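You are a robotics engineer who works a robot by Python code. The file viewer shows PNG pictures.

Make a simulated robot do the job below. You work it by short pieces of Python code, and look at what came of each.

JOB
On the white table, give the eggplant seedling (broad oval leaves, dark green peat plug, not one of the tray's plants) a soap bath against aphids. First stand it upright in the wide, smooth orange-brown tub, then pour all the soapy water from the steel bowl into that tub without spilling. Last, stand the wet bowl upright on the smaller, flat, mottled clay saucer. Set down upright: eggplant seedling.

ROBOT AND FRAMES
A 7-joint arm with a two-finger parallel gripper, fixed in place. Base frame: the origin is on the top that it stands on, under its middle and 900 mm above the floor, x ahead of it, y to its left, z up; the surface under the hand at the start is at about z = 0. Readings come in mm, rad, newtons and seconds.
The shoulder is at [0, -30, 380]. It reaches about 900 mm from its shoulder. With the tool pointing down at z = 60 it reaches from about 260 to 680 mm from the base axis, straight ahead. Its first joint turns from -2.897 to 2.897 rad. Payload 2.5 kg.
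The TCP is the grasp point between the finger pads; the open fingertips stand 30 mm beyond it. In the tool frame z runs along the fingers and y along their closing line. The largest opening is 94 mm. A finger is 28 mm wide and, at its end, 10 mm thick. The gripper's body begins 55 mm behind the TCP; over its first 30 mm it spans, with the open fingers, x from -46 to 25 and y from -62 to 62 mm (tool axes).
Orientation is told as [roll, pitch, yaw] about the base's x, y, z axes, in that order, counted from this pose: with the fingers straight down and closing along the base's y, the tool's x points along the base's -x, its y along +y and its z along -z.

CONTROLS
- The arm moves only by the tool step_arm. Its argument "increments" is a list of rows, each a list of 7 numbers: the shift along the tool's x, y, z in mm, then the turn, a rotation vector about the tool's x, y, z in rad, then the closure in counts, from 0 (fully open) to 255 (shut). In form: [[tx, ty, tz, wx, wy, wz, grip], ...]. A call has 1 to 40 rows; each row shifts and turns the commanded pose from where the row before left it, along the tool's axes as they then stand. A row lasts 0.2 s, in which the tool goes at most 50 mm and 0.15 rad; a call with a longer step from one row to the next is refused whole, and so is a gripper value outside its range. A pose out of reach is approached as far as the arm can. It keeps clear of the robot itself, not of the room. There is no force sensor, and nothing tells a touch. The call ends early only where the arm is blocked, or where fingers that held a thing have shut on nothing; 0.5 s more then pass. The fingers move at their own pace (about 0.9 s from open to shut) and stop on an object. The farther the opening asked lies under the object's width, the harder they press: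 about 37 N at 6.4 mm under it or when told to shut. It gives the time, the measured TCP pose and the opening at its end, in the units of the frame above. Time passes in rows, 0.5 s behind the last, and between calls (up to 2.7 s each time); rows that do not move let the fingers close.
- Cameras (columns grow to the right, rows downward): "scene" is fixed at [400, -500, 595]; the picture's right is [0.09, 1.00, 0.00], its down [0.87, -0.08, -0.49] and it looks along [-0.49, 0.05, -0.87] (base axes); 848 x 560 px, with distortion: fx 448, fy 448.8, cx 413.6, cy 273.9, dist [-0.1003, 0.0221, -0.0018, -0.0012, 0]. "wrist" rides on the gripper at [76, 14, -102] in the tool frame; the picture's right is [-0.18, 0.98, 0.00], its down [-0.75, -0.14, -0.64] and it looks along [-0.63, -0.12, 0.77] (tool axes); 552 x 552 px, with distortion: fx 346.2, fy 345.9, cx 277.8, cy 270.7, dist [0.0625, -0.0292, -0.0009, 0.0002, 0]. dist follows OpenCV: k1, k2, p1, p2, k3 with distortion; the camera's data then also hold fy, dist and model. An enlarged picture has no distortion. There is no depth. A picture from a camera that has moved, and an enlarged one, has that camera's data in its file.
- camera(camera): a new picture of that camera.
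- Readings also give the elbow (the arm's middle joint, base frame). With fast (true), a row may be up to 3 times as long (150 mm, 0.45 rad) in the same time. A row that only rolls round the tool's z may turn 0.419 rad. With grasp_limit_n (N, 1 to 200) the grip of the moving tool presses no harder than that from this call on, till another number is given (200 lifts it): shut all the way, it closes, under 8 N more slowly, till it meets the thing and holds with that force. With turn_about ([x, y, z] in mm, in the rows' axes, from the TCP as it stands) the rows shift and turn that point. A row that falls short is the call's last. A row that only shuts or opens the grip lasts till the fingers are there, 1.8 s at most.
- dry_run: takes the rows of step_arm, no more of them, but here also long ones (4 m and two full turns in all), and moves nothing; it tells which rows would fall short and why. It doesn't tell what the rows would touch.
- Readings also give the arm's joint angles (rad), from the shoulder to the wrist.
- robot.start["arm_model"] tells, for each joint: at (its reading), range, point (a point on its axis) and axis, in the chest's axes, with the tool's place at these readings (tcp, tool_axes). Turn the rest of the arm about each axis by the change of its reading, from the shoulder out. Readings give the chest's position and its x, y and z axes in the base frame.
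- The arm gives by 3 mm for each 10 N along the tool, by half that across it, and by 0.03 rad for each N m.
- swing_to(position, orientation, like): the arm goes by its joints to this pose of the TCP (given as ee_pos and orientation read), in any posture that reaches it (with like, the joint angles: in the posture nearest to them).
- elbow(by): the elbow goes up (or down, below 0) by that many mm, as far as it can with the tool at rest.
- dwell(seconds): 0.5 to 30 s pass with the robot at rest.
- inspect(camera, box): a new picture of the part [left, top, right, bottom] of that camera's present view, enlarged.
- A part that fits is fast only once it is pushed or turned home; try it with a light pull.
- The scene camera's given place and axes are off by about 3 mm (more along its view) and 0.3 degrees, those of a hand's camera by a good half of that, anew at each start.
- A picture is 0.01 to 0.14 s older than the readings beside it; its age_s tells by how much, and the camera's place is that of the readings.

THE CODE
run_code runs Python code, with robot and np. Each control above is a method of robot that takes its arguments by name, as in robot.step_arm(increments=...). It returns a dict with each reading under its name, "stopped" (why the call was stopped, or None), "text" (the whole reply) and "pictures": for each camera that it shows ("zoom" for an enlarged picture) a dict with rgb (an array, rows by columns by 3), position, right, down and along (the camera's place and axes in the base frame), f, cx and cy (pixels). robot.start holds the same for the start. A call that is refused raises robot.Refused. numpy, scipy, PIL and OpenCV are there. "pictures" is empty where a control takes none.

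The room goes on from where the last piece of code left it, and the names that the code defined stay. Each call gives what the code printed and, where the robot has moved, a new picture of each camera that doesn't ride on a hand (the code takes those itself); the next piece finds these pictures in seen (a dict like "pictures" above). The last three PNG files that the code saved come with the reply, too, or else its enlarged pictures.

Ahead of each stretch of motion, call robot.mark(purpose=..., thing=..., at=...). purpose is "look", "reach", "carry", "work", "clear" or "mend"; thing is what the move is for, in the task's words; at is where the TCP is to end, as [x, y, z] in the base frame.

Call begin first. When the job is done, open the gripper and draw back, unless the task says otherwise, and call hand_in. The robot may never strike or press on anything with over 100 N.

Request:
begin()

```text
The code runs in /workdir/runs/start0.
time: 0.0
ee_pos: [199.7, -318.0, 329.7]
orientation: [0.001, -0.001, 0.0]
opening: 94.0
joint angles: [0.97, 0.154, 0.009, 2.196, -0.002, 0.791, -0.962]
elbow: [55.8, -107.3, 737.3]
chest position: [-0.5, 0.3, 379.4]
chest axes: [[1.0, 0.0002, 0.0], [-0.0002, 1.0, 0.0], [0.0, 0.0, 1.0]]
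at 0 s; pictures: scene
```

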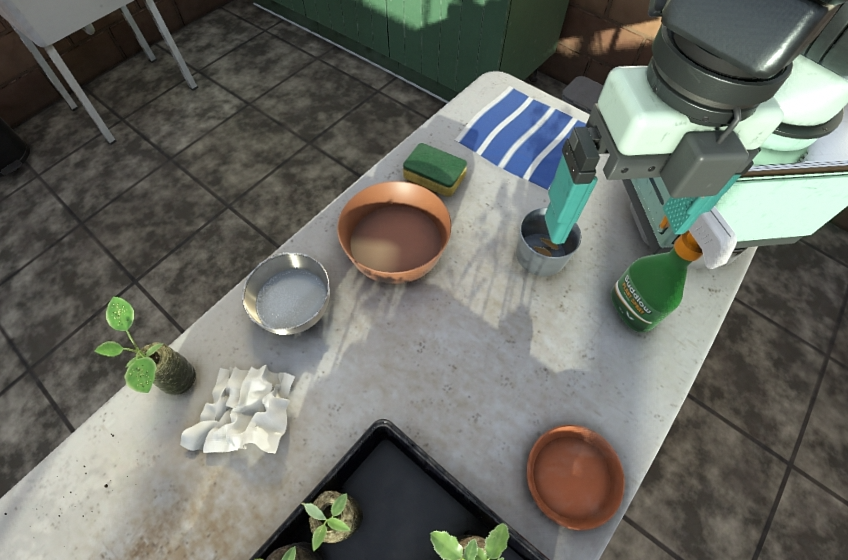

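```python
print(robot.start.keys())
print(robot.start['arm_model'])
from PIL import Image
def save(p,n): Image.fromarray(p['rgb']).save(n)
w=robot.camera(camera='wrist'); print(w['text']); save(w['pictures']['wrist'],'w0.png')
print({k:v for k,v in w['pictures']['wrist'].items() if k!='rgb'})
print({k:v for k,v in robot.start['pictures']['scene'].items() if k!='rgb'})
z1=robot.inspect(camera='scene',box=[80,270,230,420]); save(z1['pictures']['zoom'],'z1.png'); print(z1['text'])
z2=robot.inspect(camera='scene',box=[225,160,475,360]); save(z2['pictures']['zoom'],'z2.png')
print({k:v for k,v in z2['pictures']['zoom'].items() if k!='rgb'})
```

```text
dict_keys(['stopped', 'text', 'time', 'ee_pos', 'orientation', 'opening', 'joint angles', 'elbow', 'chest position', 'chest axes', 'pictures', 'arm_model'])
{'at': [0.9711, 0.15394, 0.00838, 2.19632, -0.00175, 0.79133, -0.96185], 'range': [[-2.86234, 2.86234], [-1.46608, 2.05949], [-2.56563, 2.56563], [0.03491, 2.56563], [-2.86234, 2.86234], [-2.00713, 2.00713], [-3.00197, 3.00197]], 'point': [[0.0, -30.0, -110.0], [0.0, -30.0, 0.0], [9.5, -43.9, 108.4], [52.7, -106.5, 355.7], [109.9, -188.6, 309.2], [199.6, -317.2, 154.3], [199.6, -317.2, 84.3]], 'axis': [[0.0, 0.0, -1.0], [0.8255, 0.5644, 0.0], [0.0865, -0.1266, 0.9882], [0.8209, 0.5711, 0.0013], [0.407, -0.5834, -0.7029], [0.8201, 0.5722, 0.0], [0.0, 0.0, -1.0]], 'slides': [False, False, False, False, False, False, False], 'tcp': [199.6, -317.2, -50.7], 'tool_axes': [[-1.0, -0.0002, 0.0], [-0.0002, 1.0, 0.0], [0.0, 0.0, -1.0]]}
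taken
{'position': array([ 122.2, -302.6,  431.4]), 'right': array([1.844e-01, 9.829e-01, 2.000e-04]), 'down': array([ 0.754 , -0.1416,  0.6414]), 'along': array([ 0.6305, -0.1181, -0.7672]), 'f': 346.2, 'cx': 277.8, 'cy': 270.7, 'fy': 345.9, 'dist': array([ 0.0625, -0.0292, -0.0009,  0.0002,  0.    ]), 'model': 'radial', 'age_s': 0.108}
{'position': array([ 400., -500.,  595.]), 'right': array([0.0933, 0.9956, 0.    ]), 'down': array([ 0.8671, -0.0813, -0.4914]), 'along': array([-0.4893,  0.0459, -0.8709]), 'f': 448.0, 'cx': 413.6, 'cy': 273.9, 'fy': 448.8, 'dist': array([-0.1003,  0.0221, -0.0018, -0.0012,  0.    ]), 'model': 'radial', 'age_s': 0.093}
3.53 times; it has an f, cx and cy of its own
{'position': array([ 400., -500.,  595.]), 'right': array([0.0933, 0.9956, 0.    ]), 'down': array([ 0.8671, -0.0813, -0.4914]), 'along': array([-0.4893,  0.0459, -0.8709]), 'f': 1241.4, 'cx': 605.1, 'cy': 321.5, 'age_s': 0.093}
at 0 s; pictures: w0.png, z1.png, z2.png
```

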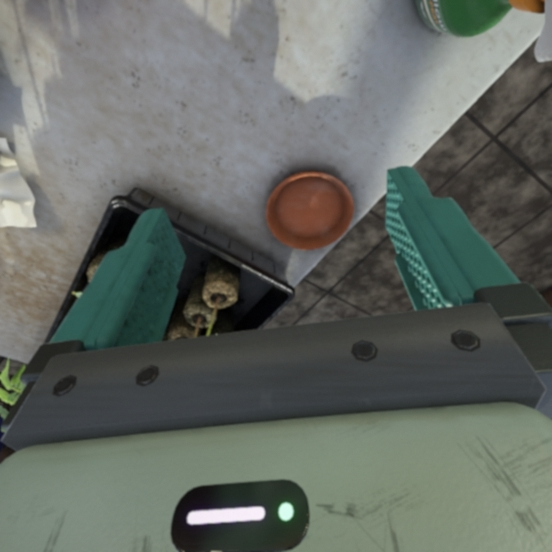

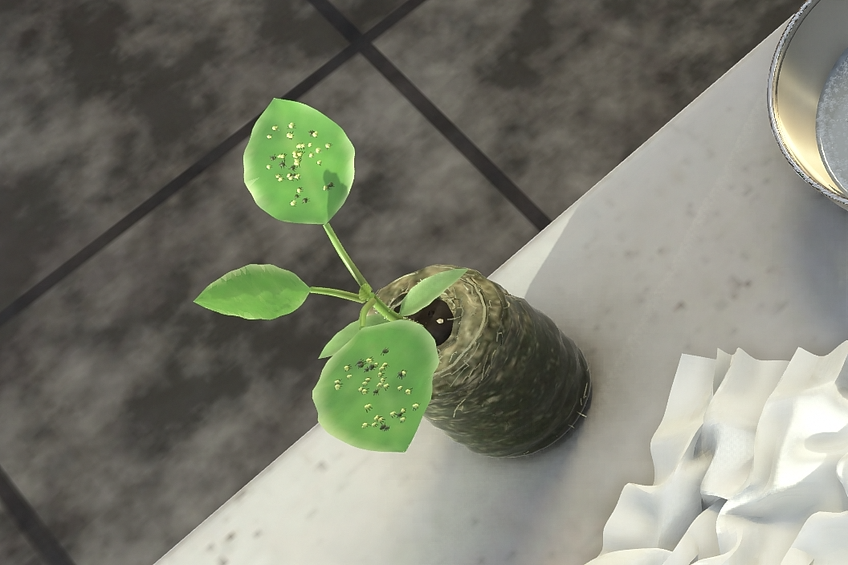

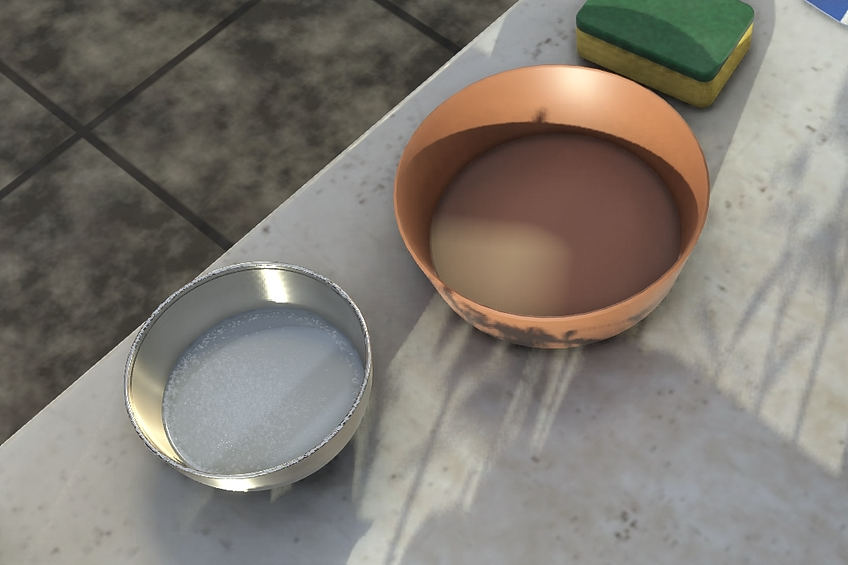

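```python
import cv2
from scipy.spatial.transform import Rotation as Rot
from scipy.optimize import least_squares
def ray(p,uv):
    uv=np.array(uv,float).reshape(-1,2)
    K=np.array([[p['f'],0,p['cx']],[0,p.get('fy',p['f']),p['cy']],[0,0,1]])
    d=p.get('dist',np.zeros(5))
    n=cv2.undistortPoints(uv.reshape(-1,1,2),K,np.array(d,float)).reshape(-1,2)
    r=n[:,:1]*p['right']+n[:,1:]*p['down']+p['along']
    return r
def onz(p,uv,z=0):
    r=ray(p,uv); t=(z-p['position'][2])/r[:,2]
    return p['position']+r*t[:,None]
def proj(p,X):
    X=np.array(X,float).reshape(-1,3)-p['position']
    c=np.stack([X@p['right'],X@p['down'],X@p['along']],1)
    K=np.array([[p['f'],0,p['cx']],[0,p.get('fy',p['f']),p['cy']],[0,0,1]])
    o,_=cv2.projectPoints(c.reshape(-1,1,3),np.zeros(3),np.zeros(3),K,np.array(p.get('dist',np.zeros(5)),float))
    return o.reshape(-1,2)
S0=robot.start['pictures']['scene']; W0=w['pictures']['wrist']
np.set_printoptions(precision=3,suppress=True,linewidth=150)
for n,uv in dict(seed=(178,378),bowl=(290,305),tub=(398,245),saucer=(575,478),cup=(545,255),spray=(640,305),sponge=(436,178),paper=(245,415)).items(): print(n,onz(S0,uv))
print(onz(W0,(310,210)))
zb=robot.inspect(camera='scene',box=[217,245,357,345])['pictures']['zoom']; save(zb,'zb.png')
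zt=robot.inspect(camera='scene',box=[310,175,480,290])['pictures']['zoom']; save(zt,'zt.png')
zs=robot.inspect(camera='scene',box=[490,420,660,535])['pictures']['zoom']; save(zs,'zs.png')
```

```text
seed [[ 200.517 -809.347    0.   ]]
bowl [[ 101.247 -655.435    0.   ]]
tub [[  11.213 -488.326    0.   ]]
saucer [[ 375.894 -294.996    0.   ]]
cup [[  51.167 -259.07     0.   ]]
spray [[ 151.431 -133.777    0.   ]]
sponge [[-121.23 -411.87    0.  ]]
paper [[ 258.113 -710.374    0.   ]]
[[ 375.17  -303.662    0.   ]]
at 0 s; pictures: zb.png, zt.png, zs.png
```

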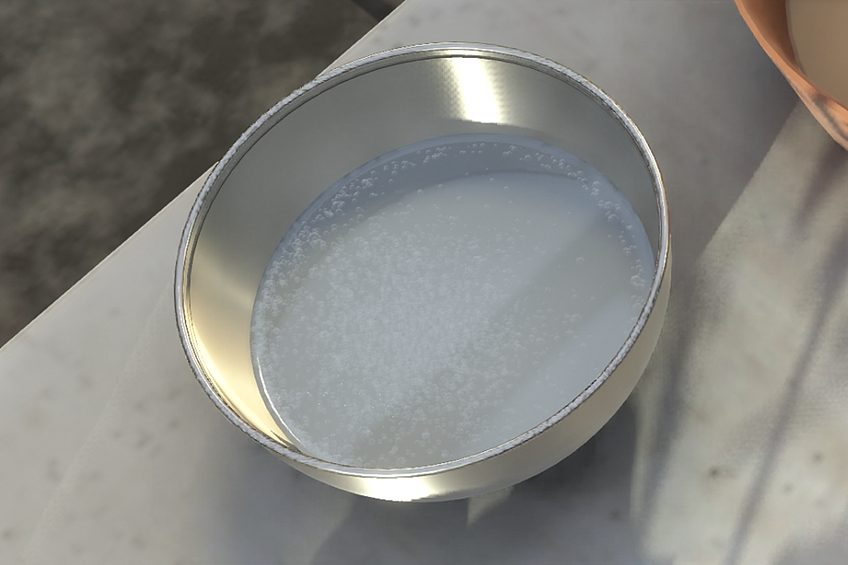

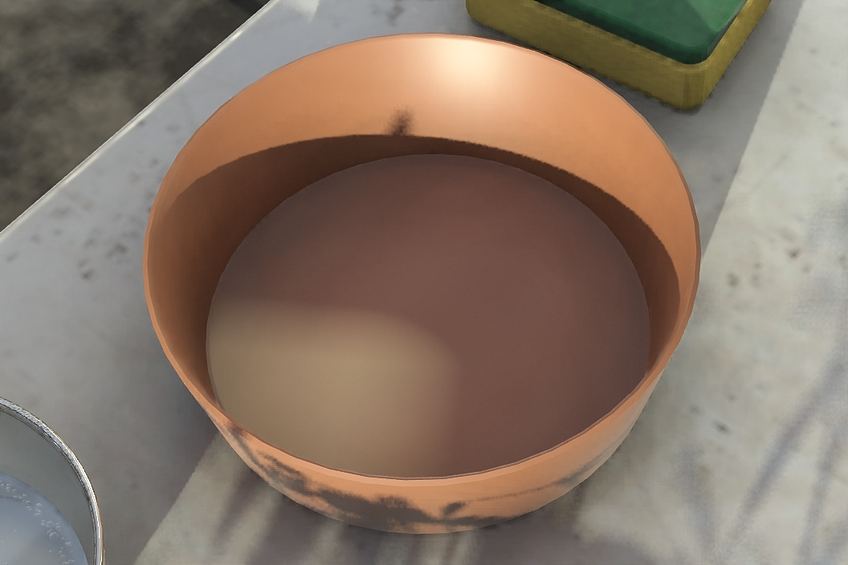

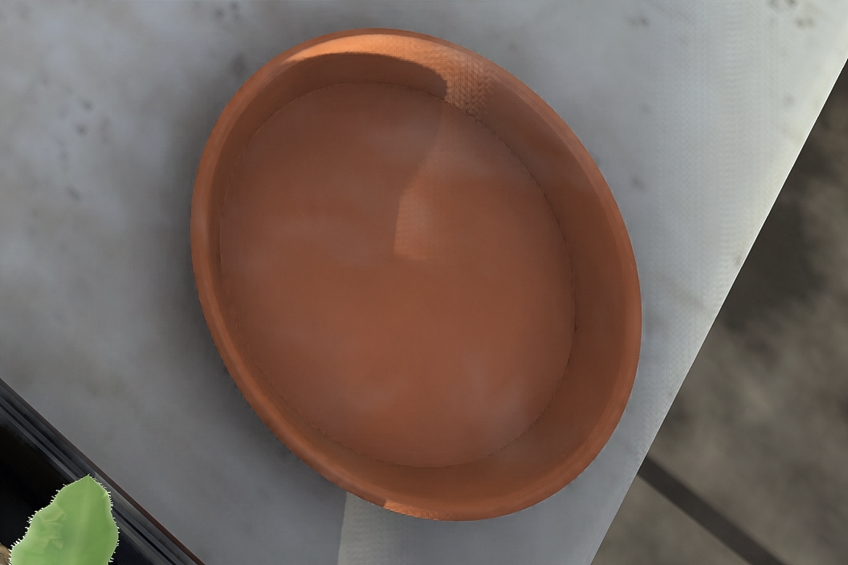

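```python
def fitc(p,pts,z):
    P=onz(p,pts,z)[:,:2]
    A=np.c_[2*P,np.ones(len(P))]; b=(P**2).sum(1)
    s=np.linalg.lstsq(A,b,rcond=None)[0]; c=s[:2]; r=np.sqrt(s[2]+c@c)
    return c,r,np.std(np.linalg.norm(P-c,axis=1))
bowl_rim=[(175,290),(186,230),(219,161),(265,114),(318,77),(390,49),(455,41),(530,53),(600,88),(650,148),(670,225),(660,295),(620,364),(560,420),(490,457),(420,475),(350,475),(290,459),(230,417),(190,357)]
water=[(250,330),(262,277),(300,217),(360,167),(420,141),(480,133),(540,140),(600,172),(640,222),(654,265),(258,380),(280,425)]
tub_rim=[(143,265),(155,200),(200,126),(270,72),(350,42),(430,33),(510,43),(590,75),(650,125),(690,195),(701,260),(690,320),(650,383),(590,437),(510,474),(420,486),(330,475),(250,441),(190,388),(155,325)]
tub_floor=[(207,340),(220,280),(260,222),(320,179),(380,158),(430,154),(490,161),(550,184),(610,235),(642,290),(650,340),(213,390)]
tub_bot=[(230,447),(280,492),(340,522),(420,534),(500,524),(570,492),(620,447)]
sau_rim=[(191,235),(200,160),(235,93),(300,43),(375,28),(450,42),(520,80),(580,142),(625,225),(642,315),(628,405),(585,473),(520,512),(460,521),(390,511),(310,470),(245,398),(205,315)]
sau_floor=[(220,240),(228,175),(260,125),(310,92),(360,82),(420,91),(480,122),(530,172),(565,240),(576,310),(560,385),(520,437),(470,462),(420,467),(360,453),(300,412),(250,350)]
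for n,p,pts,zz in [('bowl rim',zb,bowl_rim,[40,50,60,70]),('water',zb,water,[10,20,30]),('tub rim',zt,tub_rim,[40,50,60,70]),('tub floor',zt,tub_floor,[0,4,8]),('tub bot',zt,tub_bot,[0]),('sau rim',zs,sau_rim,[10,15,20,25]),('sau floor',zs,sau_floor,[0,4,8])]:
    for z in zz: print(n,z,*fitc(p,pts,z))
ws=robot.inspect(camera='wrist',box=[255,155,365,265])['pictures']['zoom']; save(ws,'ws.png')
zp=robot.inspect(camera='scene',box=[80,290,230,400])['pictures']['zoom']; save(zp,'zp.png')
```

```text
bowl rim 40 [  96.382 -651.755] 61.46981663699544 0.23641899873541034
bowl rim 50 [ 101.852 -649.021] 60.36225237326237 0.2321591969563782
bowl rim 60 [ 107.323 -646.287] 59.25468810953769 0.2278993951773805
bowl rim 70 [ 112.793 -643.552] 58.14712384580485 0.22363959339835926
water 10 [  97.809 -651.21 ] 52.46502105424229 0.21477613520587369
water 20 [ 102.974 -648.625] 51.56818308750137 0.2111047482792668
water 30 [ 108.14 -646.04] 50.67134512076478 0.20743336135266655
tub rim 40 [  -0.015 -491.566] 86.0282946915672 0.2609022284378046
tub rim 50 [   7.192 -491.718] 84.47823532775442 0.2562012873848629
tub rim 60 [  14.4  -491.87] 82.9281759639441 0.2515003463319288
tub rim 70 [  21.607 -492.022] 81.37811660013087 0.24679940527899968
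tub floor 0 [   5.003 -491.734] 71.80904129378486 0.3351520283702449
tub floor 4 [   7.658 -491.79 ] 71.3262914363344 0.3328989054905111
tub floor 8 [  10.313 -491.845] 70.84354157888565 0.3306457826107862
tub bot 0 [   4.321 -491.532] 76.01851639137878 0.1331407321789332
sau rim 10 [ 373.508 -296.453] 61.47094662926347 0.3232528110541883
sau rim 15 [ 373.735 -298.193] 60.945553923032016 0.3204899665152603
sau rim 20 [ 373.961 -299.932] 60.4201612168005 0.3177271219763336
sau rim 25 [ 374.188 -301.672] 59.894768510565534 0.31496427743741673
sau floor 0 [ 373.659 -298.248] 49.08410558955358 0.2727846377386794
sau floor 4 [ 373.836 -299.604] 48.75412840912029 0.2709507914345588
sau floor 8 [ 374.013 -300.96 ] 48.424151228683336 0.269116945130416
at 0 s; pictures: ws.png, zp.png
```

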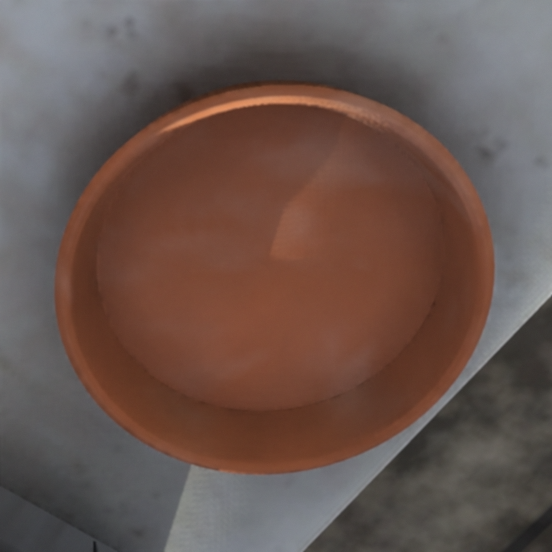

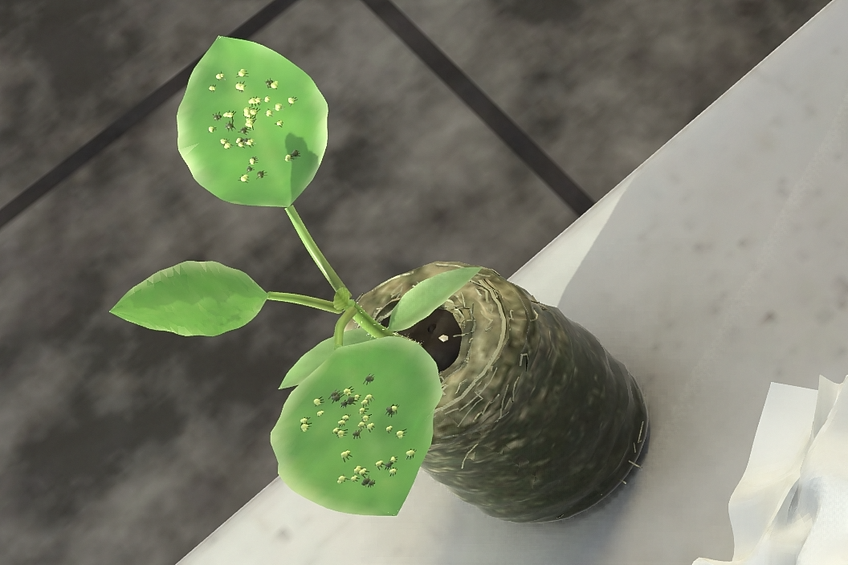

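```python
ws_rim=[(55,285),(68,215),(110,155),(180,105),(275,83),(360,95),(430,133),(478,195),(495,265),(480,340),(430,410),(350,460),(260,474),(180,460),(110,412),(68,350)]
ws_floor=[(97,265),(110,325),(150,375),(210,403),(270,411),(340,395),(400,352),(435,300),(444,250)]
for z in (10,15,20,25): print(z,*fitc(ws,ws_rim,z))
for z in (0,4,8): print(z,*fitc(ws,ws_floor,z))
plug_bot=[(650,425),(645,452),(628,480),(595,505),(555,521),(520,522),(490,514),(643,392)]
for z in (0,3): print('plug',*fitc(zp,plug_bot,z))
for z in (40,45,50,55,60): print('top',z,onz(zp,(420,335),z))
for z in (60,70,80,90,100): print('node',z,onz(zp,(343,298),z))
bfloor=[(310,270),(350,218),(400,190),(450,175),(500,171),(550,178),(590,198),(620,228)]
for z in (0,2,4,8): print('bfloor',*fitc(zb,bfloor,z))
bbot=[(320,482),(370,499),(420,502),(470,497),(520,481),(570,453),(610,418),(640,375),(660,335)]
for z in (0,10,20,30): print('bbot',z,*fitc(zb,bbot,z))
print('edge',onz(S0,[(0,497),(190,328),(300,230),(480,75)]))
print('edge R',onz(S0,[(600,558),(755,255)]))
print('tray',onz(S0,[(383,421),(252,558),(545,558)],50))
print('paper',onz(S0,[(222,368),(295,374),(276,453),(182,440)],10))
print('cup',fitc(S0,[(517,232),(548,208),(580,235),(550,258),(525,250)],60))
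```

```text
10 [ 375.414 -305.052] 61.30845620666422 0.6393591293453642
15 [ 372.41  -305.023] 60.581018425381146 0.6317729982425584
20 [ 369.406 -304.994] 59.85358064409554 0.6241868671397491
25 [ 366.401 -304.965] 59.1261428628095 0.6166007360369226
0 [ 372.628 -305.166] 48.60323263517004 0.20320190571614521
4 [ 370.306 -305.142] 48.15257679247114 0.20131778976142725
8 [ 367.984 -305.118] 47.701920949768365 0.19943367380672583
plug [ 200.743 -807.676] 24.506173501383692 0.6126390960504644
plug [ 201.747 -806.124] 24.382612962737653 0.6095501594317232
top 40 [[ 182.415 -829.064   40.   ]]
top 45 [[ 184.375 -826.1     45.   ]]
top 50 [[ 186.335 -823.135   50.   ]]
top 55 [[ 188.296 -820.171   55.   ]]
top 60 [[ 190.256 -817.206   60.   ]]
node 60 [[ 178.172 -839.198   60.   ]]
node 70 [[ 182.318 -832.858   70.   ]]
node 80 [[ 186.464 -826.518   80.   ]]
node 90 [[ 190.611 -820.178   90.   ]]
node 100 [[ 194.757 -813.837  100.   ]]
bfloor [  99.335 -650.298] 48.05892796129401 0.4363502486631988
bfloor [ 100.346 -649.792] 47.89738534629744 0.4348835251383125
bfloor [ 101.357 -649.287] 47.73584273130758 0.43341680161339735
bfloor [ 103.378 -648.277] 47.41275750131016 0.430483354563544
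bbot 0 [  89.284 -656.03 ] 58.95518886088226 0.16095689189191054
bbot 10 [  94.507 -653.408] 57.96434535061878 0.1582517340450053
bbot 20 [  99.729 -650.786] 56.97350184034414 0.15554657619807097
bbot 30 [ 104.951 -648.163] 55.98265833008219 0.15284141835114592
edge [[  344.747 -1027.289     0.   ]
 [  125.869  -802.429     0.   ]
 [  -32.801  -644.738     0.   ]
 [ -395.186  -285.807     0.   ]]
edge R [[ 467.655 -286.039    0.   ]
 [  83.844   99.427    0.   ]]
tray [[ 290.468 -526.249   50.   ]
 [ 425.408 -675.813   50.   ]
 [ 454.041 -363.666   50.   ]]
paper [[ 194.061 -743.694   10.   ]
 [ 210.363 -642.465   10.   ]
 [ 311.085 -664.222   10.   ]
 [ 287.19  -787.339   10.   ]]
cup (array([  48.865, -269.701]), np.float64(46.232834996440324), np.float64(1.6605847352118956))
at 0 s; pictures: none, as the robot has not moved
```

```python
zq=robot.inspect(camera='scene',box=[120,330,225,400])['pictures']['zoom']
def circ(c,r,z,n=72):
    a=np.linspace(0,2*np.pi,n); return np.c_[c[0]+r*np.cos(a),c[1]+r*np.sin(a),np.full(n,z)]
def overlay(p,curves,name,gam=1.0):
    im=(255*(p['rgb']/255.)**gam).astype(np.uint8).copy()
    cols=[(255,0,0),(0,255,255),(255,0,255),(255,255,0),(0,0,255),(0,255,0)]
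    for i,C in enumerate(curves):
        uv=proj(p,C); cv2.polylines(im,[(uv*16).astype(np.int32)],False,cols[i%6],1,cv2.LINE_AA,4)
    Image.fromarray(im).save(name)
overlay(zq,[],'a.png',0.6)
c=(200.7,-807.7)
overlay(zq,[circ(c,24,0),circ(c,23,60),circ(c,20,70),circ(c,9,75),np.array([[*c,0],[*c,130]])],'b.png',0.6)
```

```text
at 0 s; pictures: a.png, b.png
```

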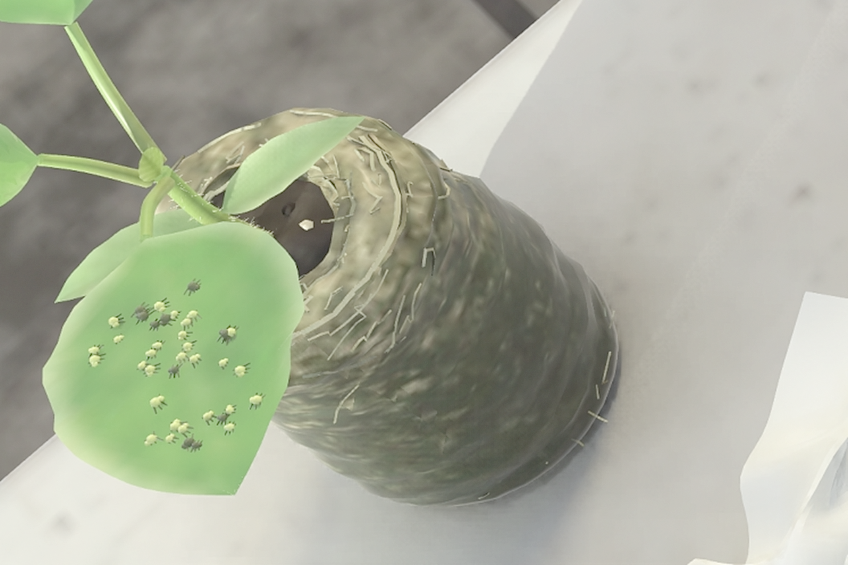

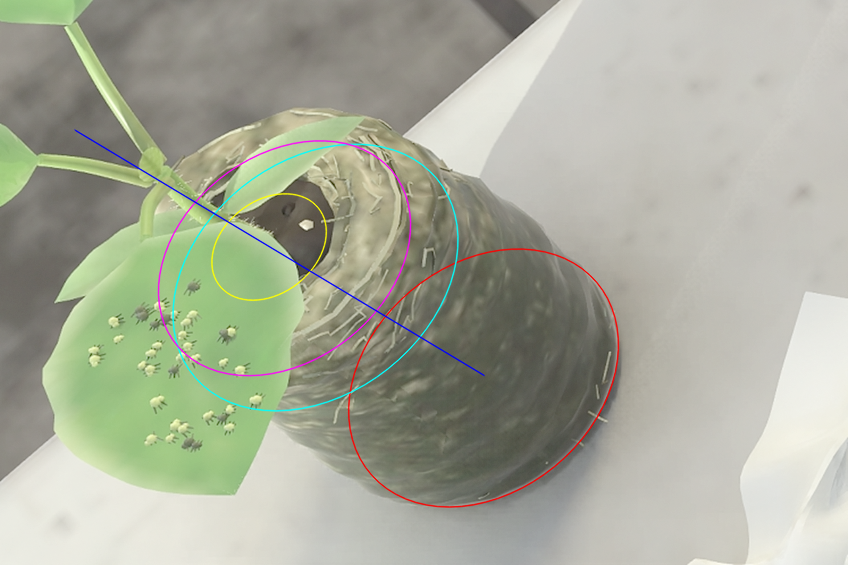

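```python
zg=robot.inspect(camera='scene',box=[500,10,848,270])['pictures']['zoom']; save(zg,'zg.png')
pc=np.array([199,-808.5])
for n,uv in dict(l1c=(250,120),l1tip=(220,37),l1base=(288,207),l1r=(328,115),l1l=(178,140),l2c=(355,425),l2tip=(397,515),l2base=(338,347),l2r=(442,385),l2l=(271,435),l3tip=(110,312),l3b=(267,296),c1tip=(480,268),c2tip=(279,388)).items():
    print(n,[ (z,(onz(zp,uv,z)[0,:2]-pc).round(0).tolist()) for z in (95,110,125,140,155)])
AM=robot.start['arm_model']; CH=np.array(robot.start['chest position'])
def fk(q,full=False):
    R=np.eye(3); t=np.zeros(3); pts=[]; axs=[]
    for i in range(7):
        a=np.array(AM['axis'][i]); a=a/np.linalg.norm(a); p=np.array(AM['point'][i])
        pts.append(R@p+t+CH); axs.append(R@a)
        Ri=Rot.from_rotvec(a*(q[i]-AM['at'][i])).as_matrix()
        t=t+R@(p-Ri@p); R=R@Ri
    P=R@np.array(AM['tcp'])+t+CH; M=R@np.array(AM['tool_axes']).T
    return (P,M,np.array(pts),np.array(axs)) if full else (P,M)
print(fk(robot.start['joint angles']))
print(fk(np.zeros(7),True))
R0=np.diag([-1.,1,-1])
def ori2R(o): return Rot.from_euler('xyz',o).as_matrix()@R0
def R2ori(R): return Rot.from_matrix(R@R0.T).as_euler('xyz')
print(robot.dry_run(increments=[[0,0,10,0,0,0,0]]))
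```

```text
l1c [(95, [-57.0, -42.0]), (110, [-49.0, -32.0]), (125, [-42.0, -21.0]), (140, [-34.0, -11.0]), (155, [-26.0, -0.0])]
l1tip [(95, [-82.0, -56.0]), (110, [-73.0, -45.0]), (125, [-65.0, -34.0]), (140, [-56.0, -23.0]), (155, [-48.0, -12.0])]
l1base [(95, [-32.0, -27.0]), (110, [-25.0, -17.0]), (125, [-18.0, -7.0]), (140, [-11.0, 3.0]), (155, [-4.0, 13.0])]
l1r [(95, [-57.0, -23.0]), (110, [-49.0, -13.0]), (125, [-41.0, -3.0]), (140, [-33.0, 7.0]), (155, [-26.0, 17.0])]
l1l [(95, [-53.0, -59.0]), (110, [-45.0, -48.0]), (125, [-38.0, -37.0]), (140, [-30.0, -26.0]), (155, [-23.0, -15.0])]
l2c [(95, [26.0, 1.0]), (110, [31.0, 10.0]), (125, [37.0, 20.0]), (140, [42.0, 29.0]), (155, [47.0, 38.0])]
l2tip [(95, [49.0, 15.0]), (110, [53.0, 24.0]), (125, [58.0, 33.0]), (140, [62.0, 42.0]), (155, [67.0, 51.0])]
l2base [(95, [6.0, -7.0]), (110, [12.0, 2.0]), (125, [18.0, 12.0]), (140, [24.0, 21.0]), (155, [30.0, 31.0])]
l2r [(95, [18.0, 20.0]), (110, [24.0, 28.0]), (125, [29.0, 37.0]), (140, [35.0, 46.0]), (155, [40.0, 54.0])]
l2l [(95, [27.0, -18.0]), (110, [32.0, -8.0]), (125, [37.0, 2.0]), (140, [42.0, 11.0]), (155, [48.0, 21.0])]
l3tip [(95, [-8.0, -64.0]), (110, [-2.0, -53.0]), (125, [5.0, -42.0]), (140, [11.0, -30.0]), (155, [17.0, -19.0])]
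l3b [(95, [-9.0, -27.0]), (110, [-2.0, -17.0]), (125, [4.0, -7.0]), (140, [10.0, 3.0]), (155, [17.0, 13.0])]
c1tip [(95, [-11.0, 23.0]), (110, [-5.0, 32.0]), (125, [2.0, 40.0]), (140, [8.0, 49.0]), (155, [14.0, 57.0])]
c2tip [(95, [15.0, -19.0]), (110, [21.0, -9.0]), (125, [26.0, 1.0]), (140, [32.0, 11.0]), (155, [38.0, 21.0])]
(array([ 199.677, -316.736,  328.762]), array([[-1.   , -0.002,  0.   ],
       [-0.002,  1.   , -0.001],
       [-0.   , -0.001, -1.   ]]))
(array([  -0.527,  -29.691, 1274.399]), array([[ 1.,  0.,  0.],
       [-0.,  1.,  0.],
       [-0., -0.,  1.]]), array([[  -0.5  ,  -29.7  ,  269.4  ],
       [  -0.5  ,  -29.7  ,  379.4  ],
       [  -0.484,  -29.703,  489.1  ],
       [  36.757,  -29.684,  745.138],
       [  -0.5  ,  -29.676,  848.995],
       [  -0.529,  -29.694, 1069.399],
       [  -0.528,  -29.693, 1139.399]]), array([[ 0.,  0., -1.],
       [-0.,  1.,  0.],
       [-0., -0.,  1.],
       [ 0.,  1.,  0.],
       [-0., -0.,  1.],
       [ 0.,  1., -0.],
       [ 0.,  0.,  1.]]))
{'stopped': None, 'text': 'every row is in reach', 'every row is in reach': '', 'pictures': {}}
at 0 s; pictures: scene, zg.png
```

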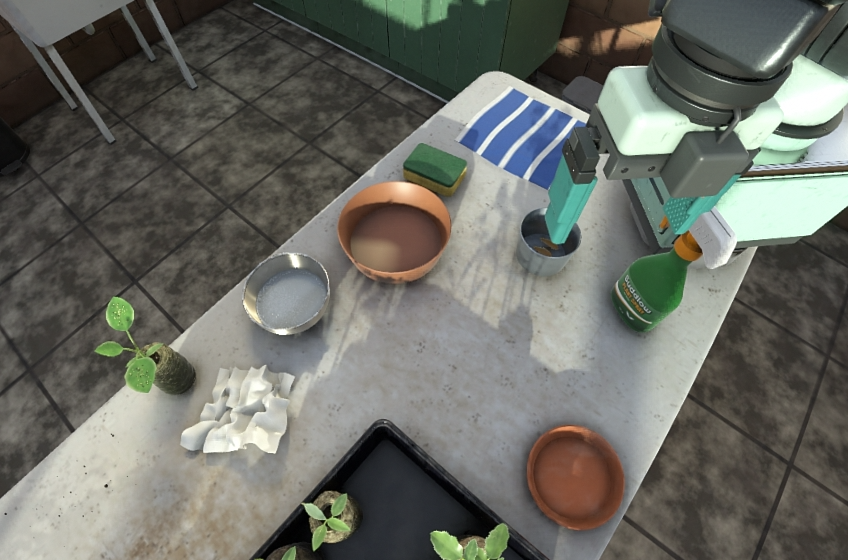

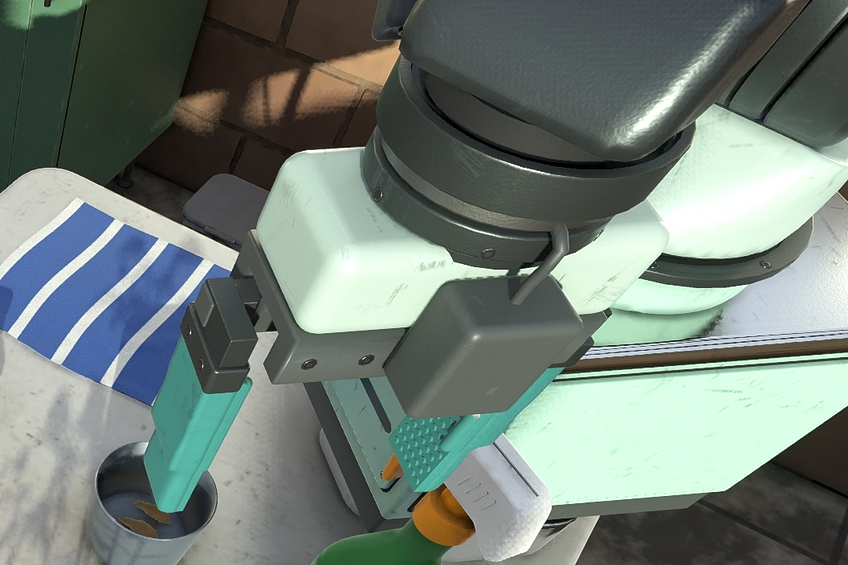

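```python
from scipy.spatial.transform import Slerp
LIM=np.array(AM['range'])
def hv(h): h=np.radians(h); return np.array([np.cos(h),np.sin(h),0.])
Z=np.array([0,0,1.])
def Rside(head,al,top=True):
    a=np.radians(al); z=hv(head)*np.cos(a)-Z*np.sin(a); x=hv(head)*np.sin(a)+Z*np.cos(a)
    if not top: x=-x
    return np.c_[x,np.cross(z,x),z]
def ik(P,R,q,it=60,k3=0.0):
    q=np.array(q,float)
    for _ in range(it):
        p,M,pts,axs=fk(q,True)
        e=np.r_[(P-p)/300,Rot.from_matrix(R@M.T).as_rotvec()]
        J=np.r_[np.cross(axs,p-pts).T/300,axs.T]
        Ji=J.T@np.linalg.inv(J@J.T+1e-4*np.eye(6))
        g=np.zeros(7); g[2]=-k3*q[2]
        dq=Ji@e+(np.eye(7)-Ji@J)@g
        q+=dq*min(1,0.2/max(1e-9,np.abs(dq).max()))
        if np.abs(dq).max()<1e-4: break
    return q,np.linalg.norm(e)
def lin(A,B,n):
    sl=Slerp([0,1],Rot.from_matrix([A[1],B[1]]))
    return [(A[0]+(B[0]-A[0])*s,sl(s).as_matrix()) for s in np.linspace(0,1,n+1)[1:]]
def rows(A,poses,grip):
    out=[];P,R=A
    g=np.broadcast_to(grip,len(poses))
    for (p,r),gg in zip(poses,g):
        out.append([*map(float,R.T@(p-P)),*map(float,Rot.from_matrix(R.T@r).as_rotvec()),int(round(gg))]); P,R=p,r
    return out
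def track(q,poses,k3=0.0):
    Q=[]
    for p,r in poses:
        q,e=ik(p,r,q,k3=k3); Q.append(np.r_[q,e])
    return np.array(Q)
cur=(np.array(robot.start['ee_pos']),ori2R(robot.start['orientation'])); q0=np.array(robot.start['joint angles'])
for head in (-76,-85,-95,-105):
  for al in (25,35,45):
    R=Rside(head,al); G=np.array([198,-810,48.]); Pg=G-10*R[:,2]; Pp=Pg-90*R[:,2]
    ps=lin(cur,(Pp,R),25)+lin((Pp,R),(Pg,R),5)
    print(head,al,track(q0,ps)[-1].round(2),track(q0,ps,0.5)[-1].round(2),robot.dry_run(increments=rows(cur,ps,0))['text'])
```

```text
-76 25 [ 0.87  1.95 -1.51  0.88 -0.13 -0.47 -1.35  0.  ] [ 1.32  1.53 -0.    0.88 -3.13  0.41 -0.01  0.  ] every row is in reach
-76 35 [ 0.97  1.71 -1.04  0.82 -0.73 -0.4  -1.34  0.  ] [ 1.32  1.5  -0.    0.82 -3.11  0.14 -0.03  0.  ] every row is in reach
-76 45 [ 1.15  1.58 -0.58  0.66 -1.88 -0.3  -0.71  0.  ] [ 1.32  1.53 -0.01  0.66 -3.14 -0.17  0.01  0.  ] every row is in reach
-85 25 [ 0.84  1.97 -1.54  0.85 -0.35 -0.29 -1.02  0.  ] [ 1.27  1.54 -0.    0.85 -2.66  0.43 -0.35  0.  ] every row is in reach
-85 35 [ 0.96  1.69 -0.97  0.79 -0.97 -0.21 -1.08  0.  ] [ 1.28  1.52 -0.    0.79 -2.18  0.21 -0.84  0.  ] every row is in reach
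-85 45 [ 1.37  1.56  0.3   0.62 -1.14  0.32 -2.16  0.  ] [ 1.28  1.54  0.    0.62 -0.63  0.24 -2.39  0.  ] every row is in reach
-95 25 [ 0.87  1.82 -1.17  0.75 -0.99  0.02 -0.69  0.  ] [ 1.22  1.58 -0.    0.75 -2.17  0.49 -0.71  0.  ] every row is in reach
-95 35 [ 1.12  1.58 -0.33  0.69 -1.26  0.22 -1.29  0.  ] [ 1.23  1.56  0.    0.69 -1.64  0.35 -1.24  0.  ] every row is in reach
-95 45 [ 1.27  1.6   0.11  0.49 -0.93  0.44 -2.06  0.  ] [ 1.25  1.6   0.    0.49 -0.78  0.41 -2.11  0.  ] every row is in reach
-105 25 [ 1.04  1.72 -0.51  0.52 -1.16  0.45 -1.11  0.  ] [ 1.17  1.68  0.    0.52 -1.72  0.6  -1.07  0.  ] every row is in reach
-105 35 [ 1.14  1.67 -0.22  0.45 -1.01  0.49 -1.56  0.  ] [ 1.19  1.67  0.    0.45 -1.27  0.54 -1.51  0.  ] every row is in reach
-105 45 [ 1.23  1.78  0.25  0.1  -0.94  0.71 -2.1   0.04] [ 1.22  1.78  0.05  0.1  -0.74  0.7  -2.11  0.04] would fall short: row 30 (row 30: the arm is stretched; short by 7.0 mm and 0.0 rad; no clear posture reaches the last pose from here)
at 0 s; pictures: scene
```

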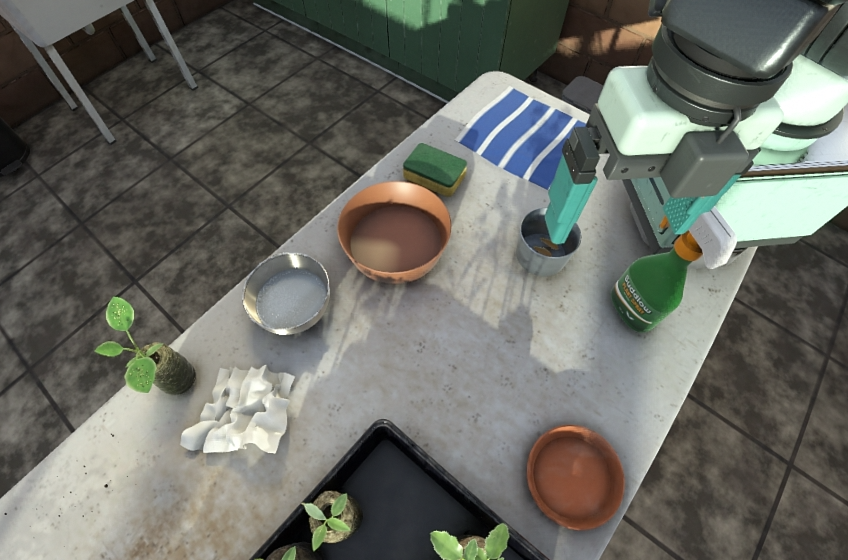

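```python
T=np.array([5,-493,0.]); B=np.array([100,-651,0.]); SA=np.array([372,-302,0.])
def Rrim(h,fl=10):
    f=np.radians(fl); z=-Z*np.cos(f)-hv(h)*np.sin(f); x=hv(h+90)
    return np.c_[x,np.cross(z,x),z]
def plan(hg,al,hp,hb,dh,hs):
    K=[]
    R=Rside(hg,al); G=np.array([198,-810,48.]); Pg=G-10*R[:,2]
    K+=[(Pg-90*R[:,2],R),(Pg,R),(Pg+70*Z,R)]
    R2=Rside(hp,al); P2=T+30*hv(dh)+51*Z-10*R2[:,2]
    K+=[(P2+70*Z,R2),(P2,R2),(P2-90*R2[:,2],R2)]
    Rb=Rrim(hb); Pb=B+59*hv(hb)+56*Z
    K+=[(Pb+110*Z+30*hv(hb),Rb),(Pb,Rb),(Pb+70*Z,Rb)]
    d=hv(dh); a=np.cross(Z,d); Rc=Rrim(dh-180); rel=-119*d+7*Z
    for th,lz in [(0,120),(20,105),(40,92),(60,80),(80,78),(100,100),(50,120),(0,130)]:
        M=Rot.from_rotvec(a*np.radians(th)).as_matrix()
        K.append((T-40*d+lz*Z+M@rel,M@Rc))
    Rs=Rrim(hs); K+=[(SA+59*hv(hs)+130*Z,Rs),(SA+59*hv(hs)+60*Z,Rs)]
    return K
for args in [(-90,35,-110,5,150,0),(-90,35,-110,5,165,0),(-90,35,-100,5,140,0)]:
    K=plan(*args)
    print(args,robot.dry_run(increments=rows(cur,K,0))['text'])
    for k3 in (0,0.5):
        q=q0;A=cur
        for k in K:
            Q=track(q,lin(A,k,12),k3); q=Q[-1,:7]; A=k
            print('  ',k3,Q[-1].round(2))
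```

```text
(-90, 35, -110, 5, 150, 0) every row is in reach
   0 [ 0.61  1.64 -1.2   1.34 -0.71 -0.41 -1.07  0.  ]
   0 [ 1.07  1.58 -0.53  0.75 -1.5   0.06 -0.93  0.  ]
   0 [ 0.96  1.46 -0.74  0.93 -1.47 -0.09 -0.81  0.  ]
   0 [ 0.33  1.71 -1.14  2.42 -0.23 -0.93 -1.3   0.  ]
   0 [ 0.31  1.86 -1.01  2.3  -0.05 -0.86 -1.28  0.  ]
   0 [ 0.13  1.73 -0.98  2.56 -0.06 -0.91 -1.28  0.  ]
   0 [ 0.92  1.27 -0.78  0.93  0.62  1.19 -0.01  0.  ]
   0 [ 0.98  1.44 -0.73  0.89  0.67  1.03 -0.04  0.  ]
   0 [ 0.95  1.31 -0.76  0.97  0.64  1.1  -0.07  0.  ]
   0 [ 0.82  1.22 -0.83  1.33  0.77  1.06  0.36  0.  ]
   0 [ 0.94  0.99 -0.66  1.62  1.02  0.81 -0.01  0.  ]
   0 [ 1.2   0.83 -0.43  1.85  1.42  0.73 -0.58  0.  ]
   0 [ 1.44  0.82 -0.31  1.99  1.75  0.98 -1.07  0.  ]
   0 [ 1.65  0.92 -0.24  2.04  1.81  1.36 -1.33  0.  ]
   0 [ 1.84  1.04 -0.17  2.01  1.75  1.7  -1.46  0.  ]
   0 [ 1.31  0.73 -0.37  1.94  1.53  0.82 -0.76  0.  ]
   0 [ 0.84  1.18 -0.8   1.34  0.71  1.06  0.38  0.  ]
   0 [ 0.08  1.07 -0.7   1.56  0.66  0.92  0.57  0.  ]
   0 [ 0.12  1.2  -0.63  1.51  0.72  0.83  0.55  0.  ]
   0.5 [ 1.21  1.21  0.    1.34 -2.41  0.45 -0.47  0.  ]
   0.5 [ 1.25  1.53 -0.    0.75 -1.87  0.27 -1.08  0.  ]
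   0.5 [ 1.25  1.35 -0.    0.93 -1.83  0.27 -1.11  0.  ]
   0.5 [ 1.43  0.93 -0.    2.42 -2.71  1.14  0.11  0.  ]
   0.5 [ 1.43  1.15  0.    2.3  -2.72  1.24  0.15  0.  ]
   0.5 [ 1.28  1.04  0.    2.56 -2.61  1.35  0.28  0.  ]
   0.5 [ 1.22  1.15  0.    0.93 -0.19  1.11  0.35  0.  ]
   0.5 [ 1.26  1.34 -0.    0.89 -0.21  0.96  0.34  0.  ]
   0.5 [ 1.26  1.2   0.    0.97 -0.2   1.02  0.33  0.  ]
   0.5 [ 1.27  1.03 -0.    1.33 -0.15  0.91  0.92  0.  ]
   0.5 [1.37 0.87 0.   1.62 0.25 0.56 0.52 0.  ]
   0.5 [ 1.52  0.78  0.    1.85  1.14  0.48 -0.45  0.  ]
   0.5 [ 1.69  0.79  0.    1.99  1.66  0.78 -1.1   0.  ]
   0.5 [ 1.85  0.9   0.    2.04  1.74  1.18 -1.36  0.  ]
   0.5 [ 1.99  1.03  0.    2.01  1.68  1.56 -1.48  0.  ]
   0.5 [ 1.6   0.69 -0.    1.94  1.38  0.61 -0.73  0.  ]
   0.5 [ 1.27  1.02 -0.    1.34 -0.15  0.92  0.92  0.  ]
   0.5 [ 0.53  0.93  0.    1.56 -0.12  0.8   1.13  0.  ]
   0.5 [ 0.53  1.08 -0.    1.51 -0.13  0.7   1.15  0.  ]
(-90, 35, -110, 5, 165, 0) every row is in reach
   0 [ 0.61  1.64 -1.2   1.34 -0.71 -0.41 -1.07  0.  ]
   0 [ 1.07  1.58 -0.53  0.75 -1.5   0.06 -0.93  0.  ]
   0 [ 0.96  1.46 -0.74  0.93 -1.47 -0.09 -0.81  0.  ]
   0 [ 0.35  1.71 -1.15  2.4  -0.23 -0.92 -1.3   0.  ]
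   0 [ 0.33  1.85 -1.02  2.28 -0.06 -0.86 -1.28  0.  ]
   0 [ 0.15  1.73 -0.99  2.55 -0.07 -0.91 -1.28  0.  ]
   0 [ 0.92  1.27 -0.77  0.93  0.61  1.19 -0.01  0.  ]
   0 [ 0.98  1.44 -0.72  0.89  0.66  1.03 -0.04  0.  ]
   0 [ 0.96  1.31 -0.75  0.97  0.63  1.1  -0.07  0.  ]
   0 [ 0.73  1.13 -0.79  1.52  0.73  0.92  0.12  0.  ]
   0 [ 0.93  0.92 -0.59  1.72  0.98  0.76 -0.25  0.  ]
   0 [ 1.23  0.8  -0.37  1.87  1.29  0.79 -0.72  0.  ]
   0 [ 1.5   0.83 -0.25  1.93  1.49  1.04 -1.08  0.  ]
   0 [ 1.73  0.95 -0.17  1.91  1.51  1.37 -1.27  0.  ]
   0 [ 1.91  1.07 -0.09  1.83  1.47  1.68 -1.34  0.  ]
   0 [ 1.36  0.73 -0.31  1.92  1.34  0.91 -0.84  0.  ]
   0 [ 0.74  1.09 -0.76  1.53  0.68  0.91  0.15  0.  ]
   0 [ 0.08  1.07 -0.71  1.56  0.67  0.93  0.56  0.  ]
   0 [ 0.12  1.2  -0.64  1.51  0.73  0.84  0.55  0.  ]
   0.5 [ 1.21  1.21  0.    1.34 -2.41  0.45 -0.47  0.  ]
   0.5 [ 1.25  1.53 -0.    0.75 -1.87  0.27 -1.08  0.  ]
   0.5 [ 1.25  1.35 -0.    0.93 -1.83  0.27 -1.11  0.  ]
   0.5 [ 1.44  0.92 -0.    2.4  -2.71  1.12  0.09  0.  ]
   0.5 [ 1.45  1.15  0.    2.28 -2.73  1.22  0.14  0.  ]
   0.5 [ 1.3   1.03  0.    2.55 -2.63  1.33  0.26  0.  ]
   0.5 [ 1.22  1.15  0.    0.93 -0.19  1.11  0.35  0.  ]
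   0.5 [ 1.26  1.34 -0.    0.89 -0.21  0.96  0.34  0.  ]
   0.5 [ 1.26  1.2   0.    0.97 -0.2   1.02  0.33  0.  ]
   0.5 [ 1.21  0.95 -0.    1.52 -0.2   0.78  0.77  0.  ]
   0.5 [1.34 0.82 0.   1.72 0.3  0.53 0.23 0.  ]
   0.5 [ 1.51  0.77  0.    1.87  1.04  0.58 -0.58  0.  ]
   0.5 [ 1.7   0.81  0.    1.93  1.38  0.88 -1.06  0.  ]
   0.5 [ 1.86  0.94  0.    1.91  1.44  1.25 -1.26  0.  ]
   0.5 [ 1.98  1.07  0.    1.83  1.43  1.61 -1.34  0.  ]
   0.5 [ 1.6   0.7  -0.    1.92  1.18  0.74 -0.77  0.  ]
   0.5 [ 1.21  0.93 -0.    1.53 -0.2   0.79  0.77  0.  ]
   0.5 [ 0.53  0.93  0.    1.56 -0.12  0.8   1.13  0.  ]
   0.5 [ 0.53  1.08 -0.    1.51 -0.13  0.7   1.15  0.  ]
(-90, 35, -100, 5, 140, 0) would fall short: row 6, 7 (row 6: joint 4 at its end (1 is at the shoulder); short by 21.0 mm and 0.0 rad; another posture of the arm reaches the last pose)
   0 [ 0.61  1.64 -1.2   1.34 -0.71 -0.41 -1.07  0.  ]
   0 [ 1.07  1.58 -0.53  0.75 -1.5   0.06 -0.93  0.  ]
   0 [ 0.96  1.46 -0.74  0.93 -1.47 -0.09 -0.81  0.  ]
   0 [ 0.39  1.74 -1.14  2.46 -0.16 -1.18 -1.45  0.  ]
   0 [ 0.38  1.87 -0.99  2.34  0.03 -1.1  -1.45  0.  ]
   0 [ 0.24  1.78 -0.94  2.62  0.04 -1.23 -1.45  0.  ]
   0 [ 0.89  1.29 -0.86  0.93  0.7   1.21 -0.05  0.  ]
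   0 [ 0.96  1.47 -0.81  0.89  0.76  1.06 -0.07  0.  ]
   0 [ 0.93  1.34 -0.84  0.97  0.73  1.13 -0.1   0.  ]
   0 [ 0.87  1.3  -0.93  1.21  0.86  1.18  0.48  0.  ]
   0 [ 0.91  1.07 -0.79  1.55  1.12  0.89  0.11  0.  ]
   0 [ 1.09  0.88 -0.6   1.83  1.56  0.77 -0.48  0.  ]
   0 [ 1.27  0.86 -0.5   2.03  1.95  1.04 -1.01  0.  ]
   0 [ 1.47  0.95 -0.42  2.12  2.07  1.46 -1.29  0.  ]
   0 [ 1.66  1.06 -0.34  2.12  2.02  1.85 -1.46  0.  ]
   0 [ 1.16  0.77 -0.56  1.95  1.7   0.85 -0.7   0.  ]
   0 [ 0.88  1.26 -0.89  1.21  0.81  1.18  0.5   0.  ]
   0 [ 0.04  1.1  -0.78  1.56  0.74  0.96  0.52  0.  ]
   0 [ 0.08  1.23 -0.7   1.51  0.81  0.87  0.5   0.  ]
   0.5 [ 1.21  1.21  0.    1.34 -2.41  0.45 -0.47  0.  ]
   0.5 [ 1.25  1.53 -0.    0.75 -1.87  0.27 -1.08  0.  ]
   0.5 [ 1.25  1.35 -0.    0.93 -1.83  0.27 -1.11  0.  ]
   0.5 [ 1.52  0.93 -0.    2.46 -2.95  1.21  0.06  0.  ]
   0.5 [ 1.52  1.16  0.    2.34 -2.95  1.31  0.08  0.  ]
   0.5 [ 1.44  1.07  0.    2.62 -2.89  1.5   0.16  0.  ]
   0.5 [ 1.22  1.15  0.    0.93 -0.19  1.11  0.35  0.  ]
   0.5 [ 1.26  1.34 -0.    0.89 -0.21  0.96  0.34  0.  ]
   0.5 [ 1.26  1.2   0.    0.97 -0.2   1.02  0.33  0.  ]
   0.5 [ 1.31  1.09 -0.    1.21 -0.12  0.99  1.03  0.  ]
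   0.5 [1.4  0.89 0.   1.55 0.21 0.57 0.7  0.  ]
   0.5 [ 1.52  0.78  0.    1.83  1.2   0.4  -0.35  0.  ]
   0.5 [ 1.67  0.78  0.    2.03  1.87  0.73 -1.15  0.  ]
   0.5 [ 1.83  0.88  0.    2.12  1.96  1.17 -1.44  0.  ]
   0.5 [ 1.97  1.02  0.    2.12  1.87  1.57 -1.57  0.  ]
   0.5 [ 1.59  0.69 -0.    1.95  1.53  0.53 -0.72  0.  ]
   0.5 [ 1.31  1.07 -0.    1.21 -0.12  1.    1.03  0.  ]
   0.5 [ 0.53  0.93  0.    1.56 -0.12  0.8   1.13  0.  ]
   0.5 [ 0.53  1.08 -0.    1.51 -0.13  0.7   1.15  0.  ]
at 0 s; pictures: scene
```

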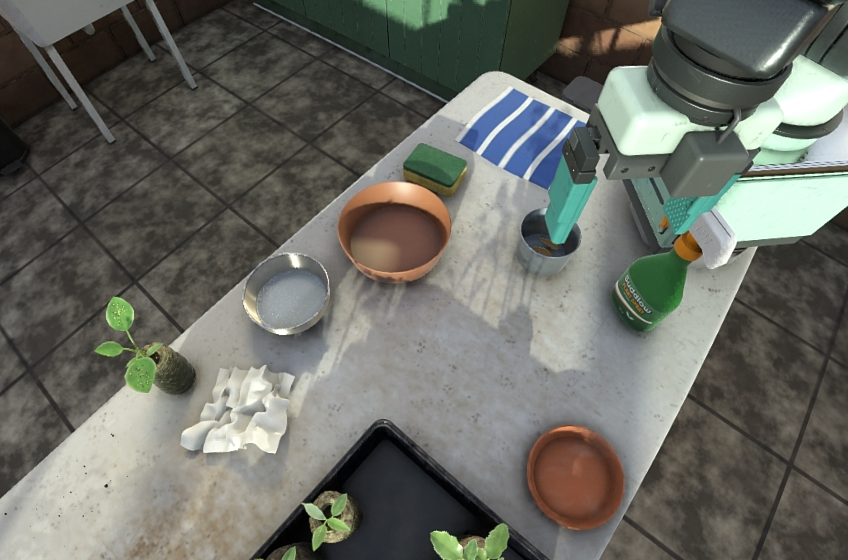

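```python
def boxpts(x0,x1,y0,y1,z0,z1,s=5):
    xs,ys,zs=[np.linspace(a,b,max(2,int(abs(b-a)/s)+1)) for a,b in((x0,x1),(y0,y1),(z0,z1))]
    G=np.array(np.meshgrid(xs,ys,zs)).reshape(3,-1).T
    m=np.isin(G[:,0],[x0,x1])|np.isin(G[:,1],[y0,y1])|np.isin(G[:,2],[z0,z1]); return G[m]
def hand(op):
    h=op/2
    d=dict(f=np.r_[boxpts(-14,14,h,h+10,0,30),boxpts(-14,14,-h-10,-h,0,30),boxpts(-14,14,h,h+15,-55,0),boxpts(-14,14,-h-15,-h,-55,0)],
      body=boxpts(-25,25,-62,62,-110,-55),blk=boxpts(-46,-25,-20,20,-95,-55),cam=boxpts(55,100,-10,38,-125,-85),
      wr=np.concatenate([circ((0,0),55,z,36) for z in range(-230,-109,10)]))
    return d
from scipy.spatial import cKDTree
seedcyl=np.concatenate([circ(pc,26,z) for z in range(0,76,5)]+[onz(zp,[(250,120),(220,37),(288,207),(328,115),(178,140),(355,425),(397,515),(338,347),(442,385),(271,435),(430,450),(110,312),(267,296)],z) for z in (105,115,125,135)]+[onz(zp,[(480,268)],95)])
tr=cKDTree(seedcyl)
R=Rside(-90,35); G=np.array([198,-810,48.]); Pg=G-10*R[:,2]; Pp=Pg-100*R[:,2]
qp,e=ik(Pp,R,[1.21,1.21,0,1.34,-2.41,0.45,-0.47],k3=0.5); print(qp,e)
H=np.concatenate(list(hand(94).values()))
for s in np.linspace(0,1,11):
    p,M=fk(q0+(qp-q0)*s); print(round(s,1),p.round(0),M[:,2].round(2),tr.query(H@M.T+p)[0].min().round(0))
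K=plan(-90,35,-115,5,150,0); q=qp;A=(Pp,R)
for k in K:
    Q=track(q,lin(A,k,12),0); q=Q[-1,:7]; A=k; print(Q[-1].round(2),fk(q,True)[2][3].round(0))
for z in (180,200,220,240): print(onz(S0,[(690,247),(715,240)],z))
```

```text
[ 1.208  1.186  0.     1.388 -2.43   0.462 -0.443] 4.79029804011153e-08
0.0 [ 200. -317.  329.] [ 0. -0. -1.] 425.0
0.1 [ 185. -371.  314.] [-0.12 -0.11 -0.99] 371.0
0.2 [ 173. -426.  302.] [-0.22 -0.23 -0.95] 318.0
0.3 [ 165. -479.  289.] [-0.29 -0.35 -0.89] 268.0
0.4 [ 161. -531.  275.] [-0.32 -0.46 -0.83] 221.0
0.5 [ 162. -578.  258.] [-0.32 -0.57 -0.76] 176.0
0.6 [ 166. -621.  238.] [-0.29 -0.66 -0.7 ] 133.0
0.7 [ 173. -657.  214.] [-0.24 -0.73 -0.64] 92.0
0.8 [ 181. -686.  185.] [-0.17 -0.78 -0.6 ] 55.0
0.9 [ 190. -707.  150.] [-0.09 -0.81 -0.58] 23.0
1.0 [ 198. -720.  111.] [-0.   -0.82 -0.57] 27.0
[ 1.21  1.21 -0.01  1.34 -2.41  0.44 -0.46  0.  ] [ 126. -362.  472.]
[ 1.13  1.55 -0.34  0.75 -1.67  0.13 -0.94  0.  ] [ 144. -367.  351.]
[ 1.1   1.38 -0.37  0.93 -1.68  0.1  -0.94  0.  ] [ 154. -361.  415.]
[ 1.43  0.92  0.04  2.4  -2.57  1.13  0.08  0.  ] [  46. -341.  570.]
[ 1.43  1.15  0.04  2.28 -2.6   1.22  0.14  0.  ] [  51. -375.  496.]
[ 1.34  1.03  0.13  2.53 -2.47  1.34  0.2   0.  ] [  80. -352.  536.]
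[ 1.46  1.22  0.59  0.93 -0.78  1.23  0.6   0.  ] [  61. -379.  476.]
[ 1.48  1.4   0.54  0.89 -0.83  1.08  0.6   0.  ] [  52. -392.  411.]
[ 1.5   1.26  0.57  0.97 -0.8   1.15  0.59  0.  ] [  43. -386.  461.]
[ 1.55  1.1   0.49  1.33 -0.66  1.02  1.24  0.  ] [  25. -369.  518.]
[ 1.78  0.97  0.61  1.62 -0.64  0.63  1.18  0.  ] [ -45. -346.  561.]
[ 2.09  0.97  0.81  1.85 -0.62  0.3   1.03  0.  ] [-134. -317.  565.]
[ 2.46  1.19  1.05  1.99 -0.69  0.12  0.82  0.  ] [-248. -274.  498.]
[ 2.78  1.63  1.28  2.04 -0.8   0.22  0.56  0.  ] [-329. -191.  347.]
[ 3.02  2.09  1.46  2.01 -0.75  0.49  0.27  0.  ] [-309. -106.  194.]
[ 2.32  1.01  1.01  1.94 -0.66  0.25  0.98  0.  ] [-195. -285.  558.]
[ 1.58  1.09  0.54  1.34 -0.7   1.05  1.26  0.  ] [  16. -369.  520.]
[ 0.95  1.05  0.65  1.56 -0.8   0.99  1.61  0.  ] [ 212. -286.  536.]
[ 0.9   1.18  0.59  1.51 -0.87  0.9   1.64  0.  ] [ 232. -292.  489.]
[[ 161.674 -158.966  180.   ]
 [ 155.084 -123.458  180.   ]]
[[ 173.159 -175.401  200.   ]
 [ 166.887 -141.605  200.   ]]
[[ 184.645 -191.837  220.   ]
 [ 178.69  -159.751  220.   ]]
[[ 196.131 -208.272  240.   ]
 [ 190.494 -177.898  240.   ]]
at 0 s; pictures: none, as the robot has not moved
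```

```python
Pp=Pg-110*R[:,2]
qp,e=ik(Pp,R,qp,k3=0.5)
def show(r):
    global cur,qc,last
    last=r; cur=(np.array(r['ee_pos']),ori2R(r['orientation'])); qc=np.array(r['joint angles'])
    print('t',r['time'],'stopped',r['stopped'],'pos',r['ee_pos'],'ori',r['orientation'],'open',r['opening'],'q',r['joint angles'],'elbow',r['elbow'])
robot.mark(purpose='reach',thing='eggplant seedling',at=Pg.round(1).tolist())
r=robot.swing_to(position=Pp.tolist(),orientation=R2ori(R).tolist(),like=qp.tolist()); show(r); print(Pp,R2ori(R))
W1=robot.camera(camera='wrist')['pictures']['wrist']; save(W1,'w1.png')
```

```text
t 3.8 stopped None pos [198.1, -712.0, 116.6] ori [-0.003, 0.96, 1.566] open 94.0 q [1.197, 1.159, -0.009, 1.436, -2.447, 0.475, -0.408] elbow [128.5, -359.0, 490.4]
[ 198.    -711.702  116.829] [0.    0.96  1.571]
at 4 s; pictures: scene, w1.png
```

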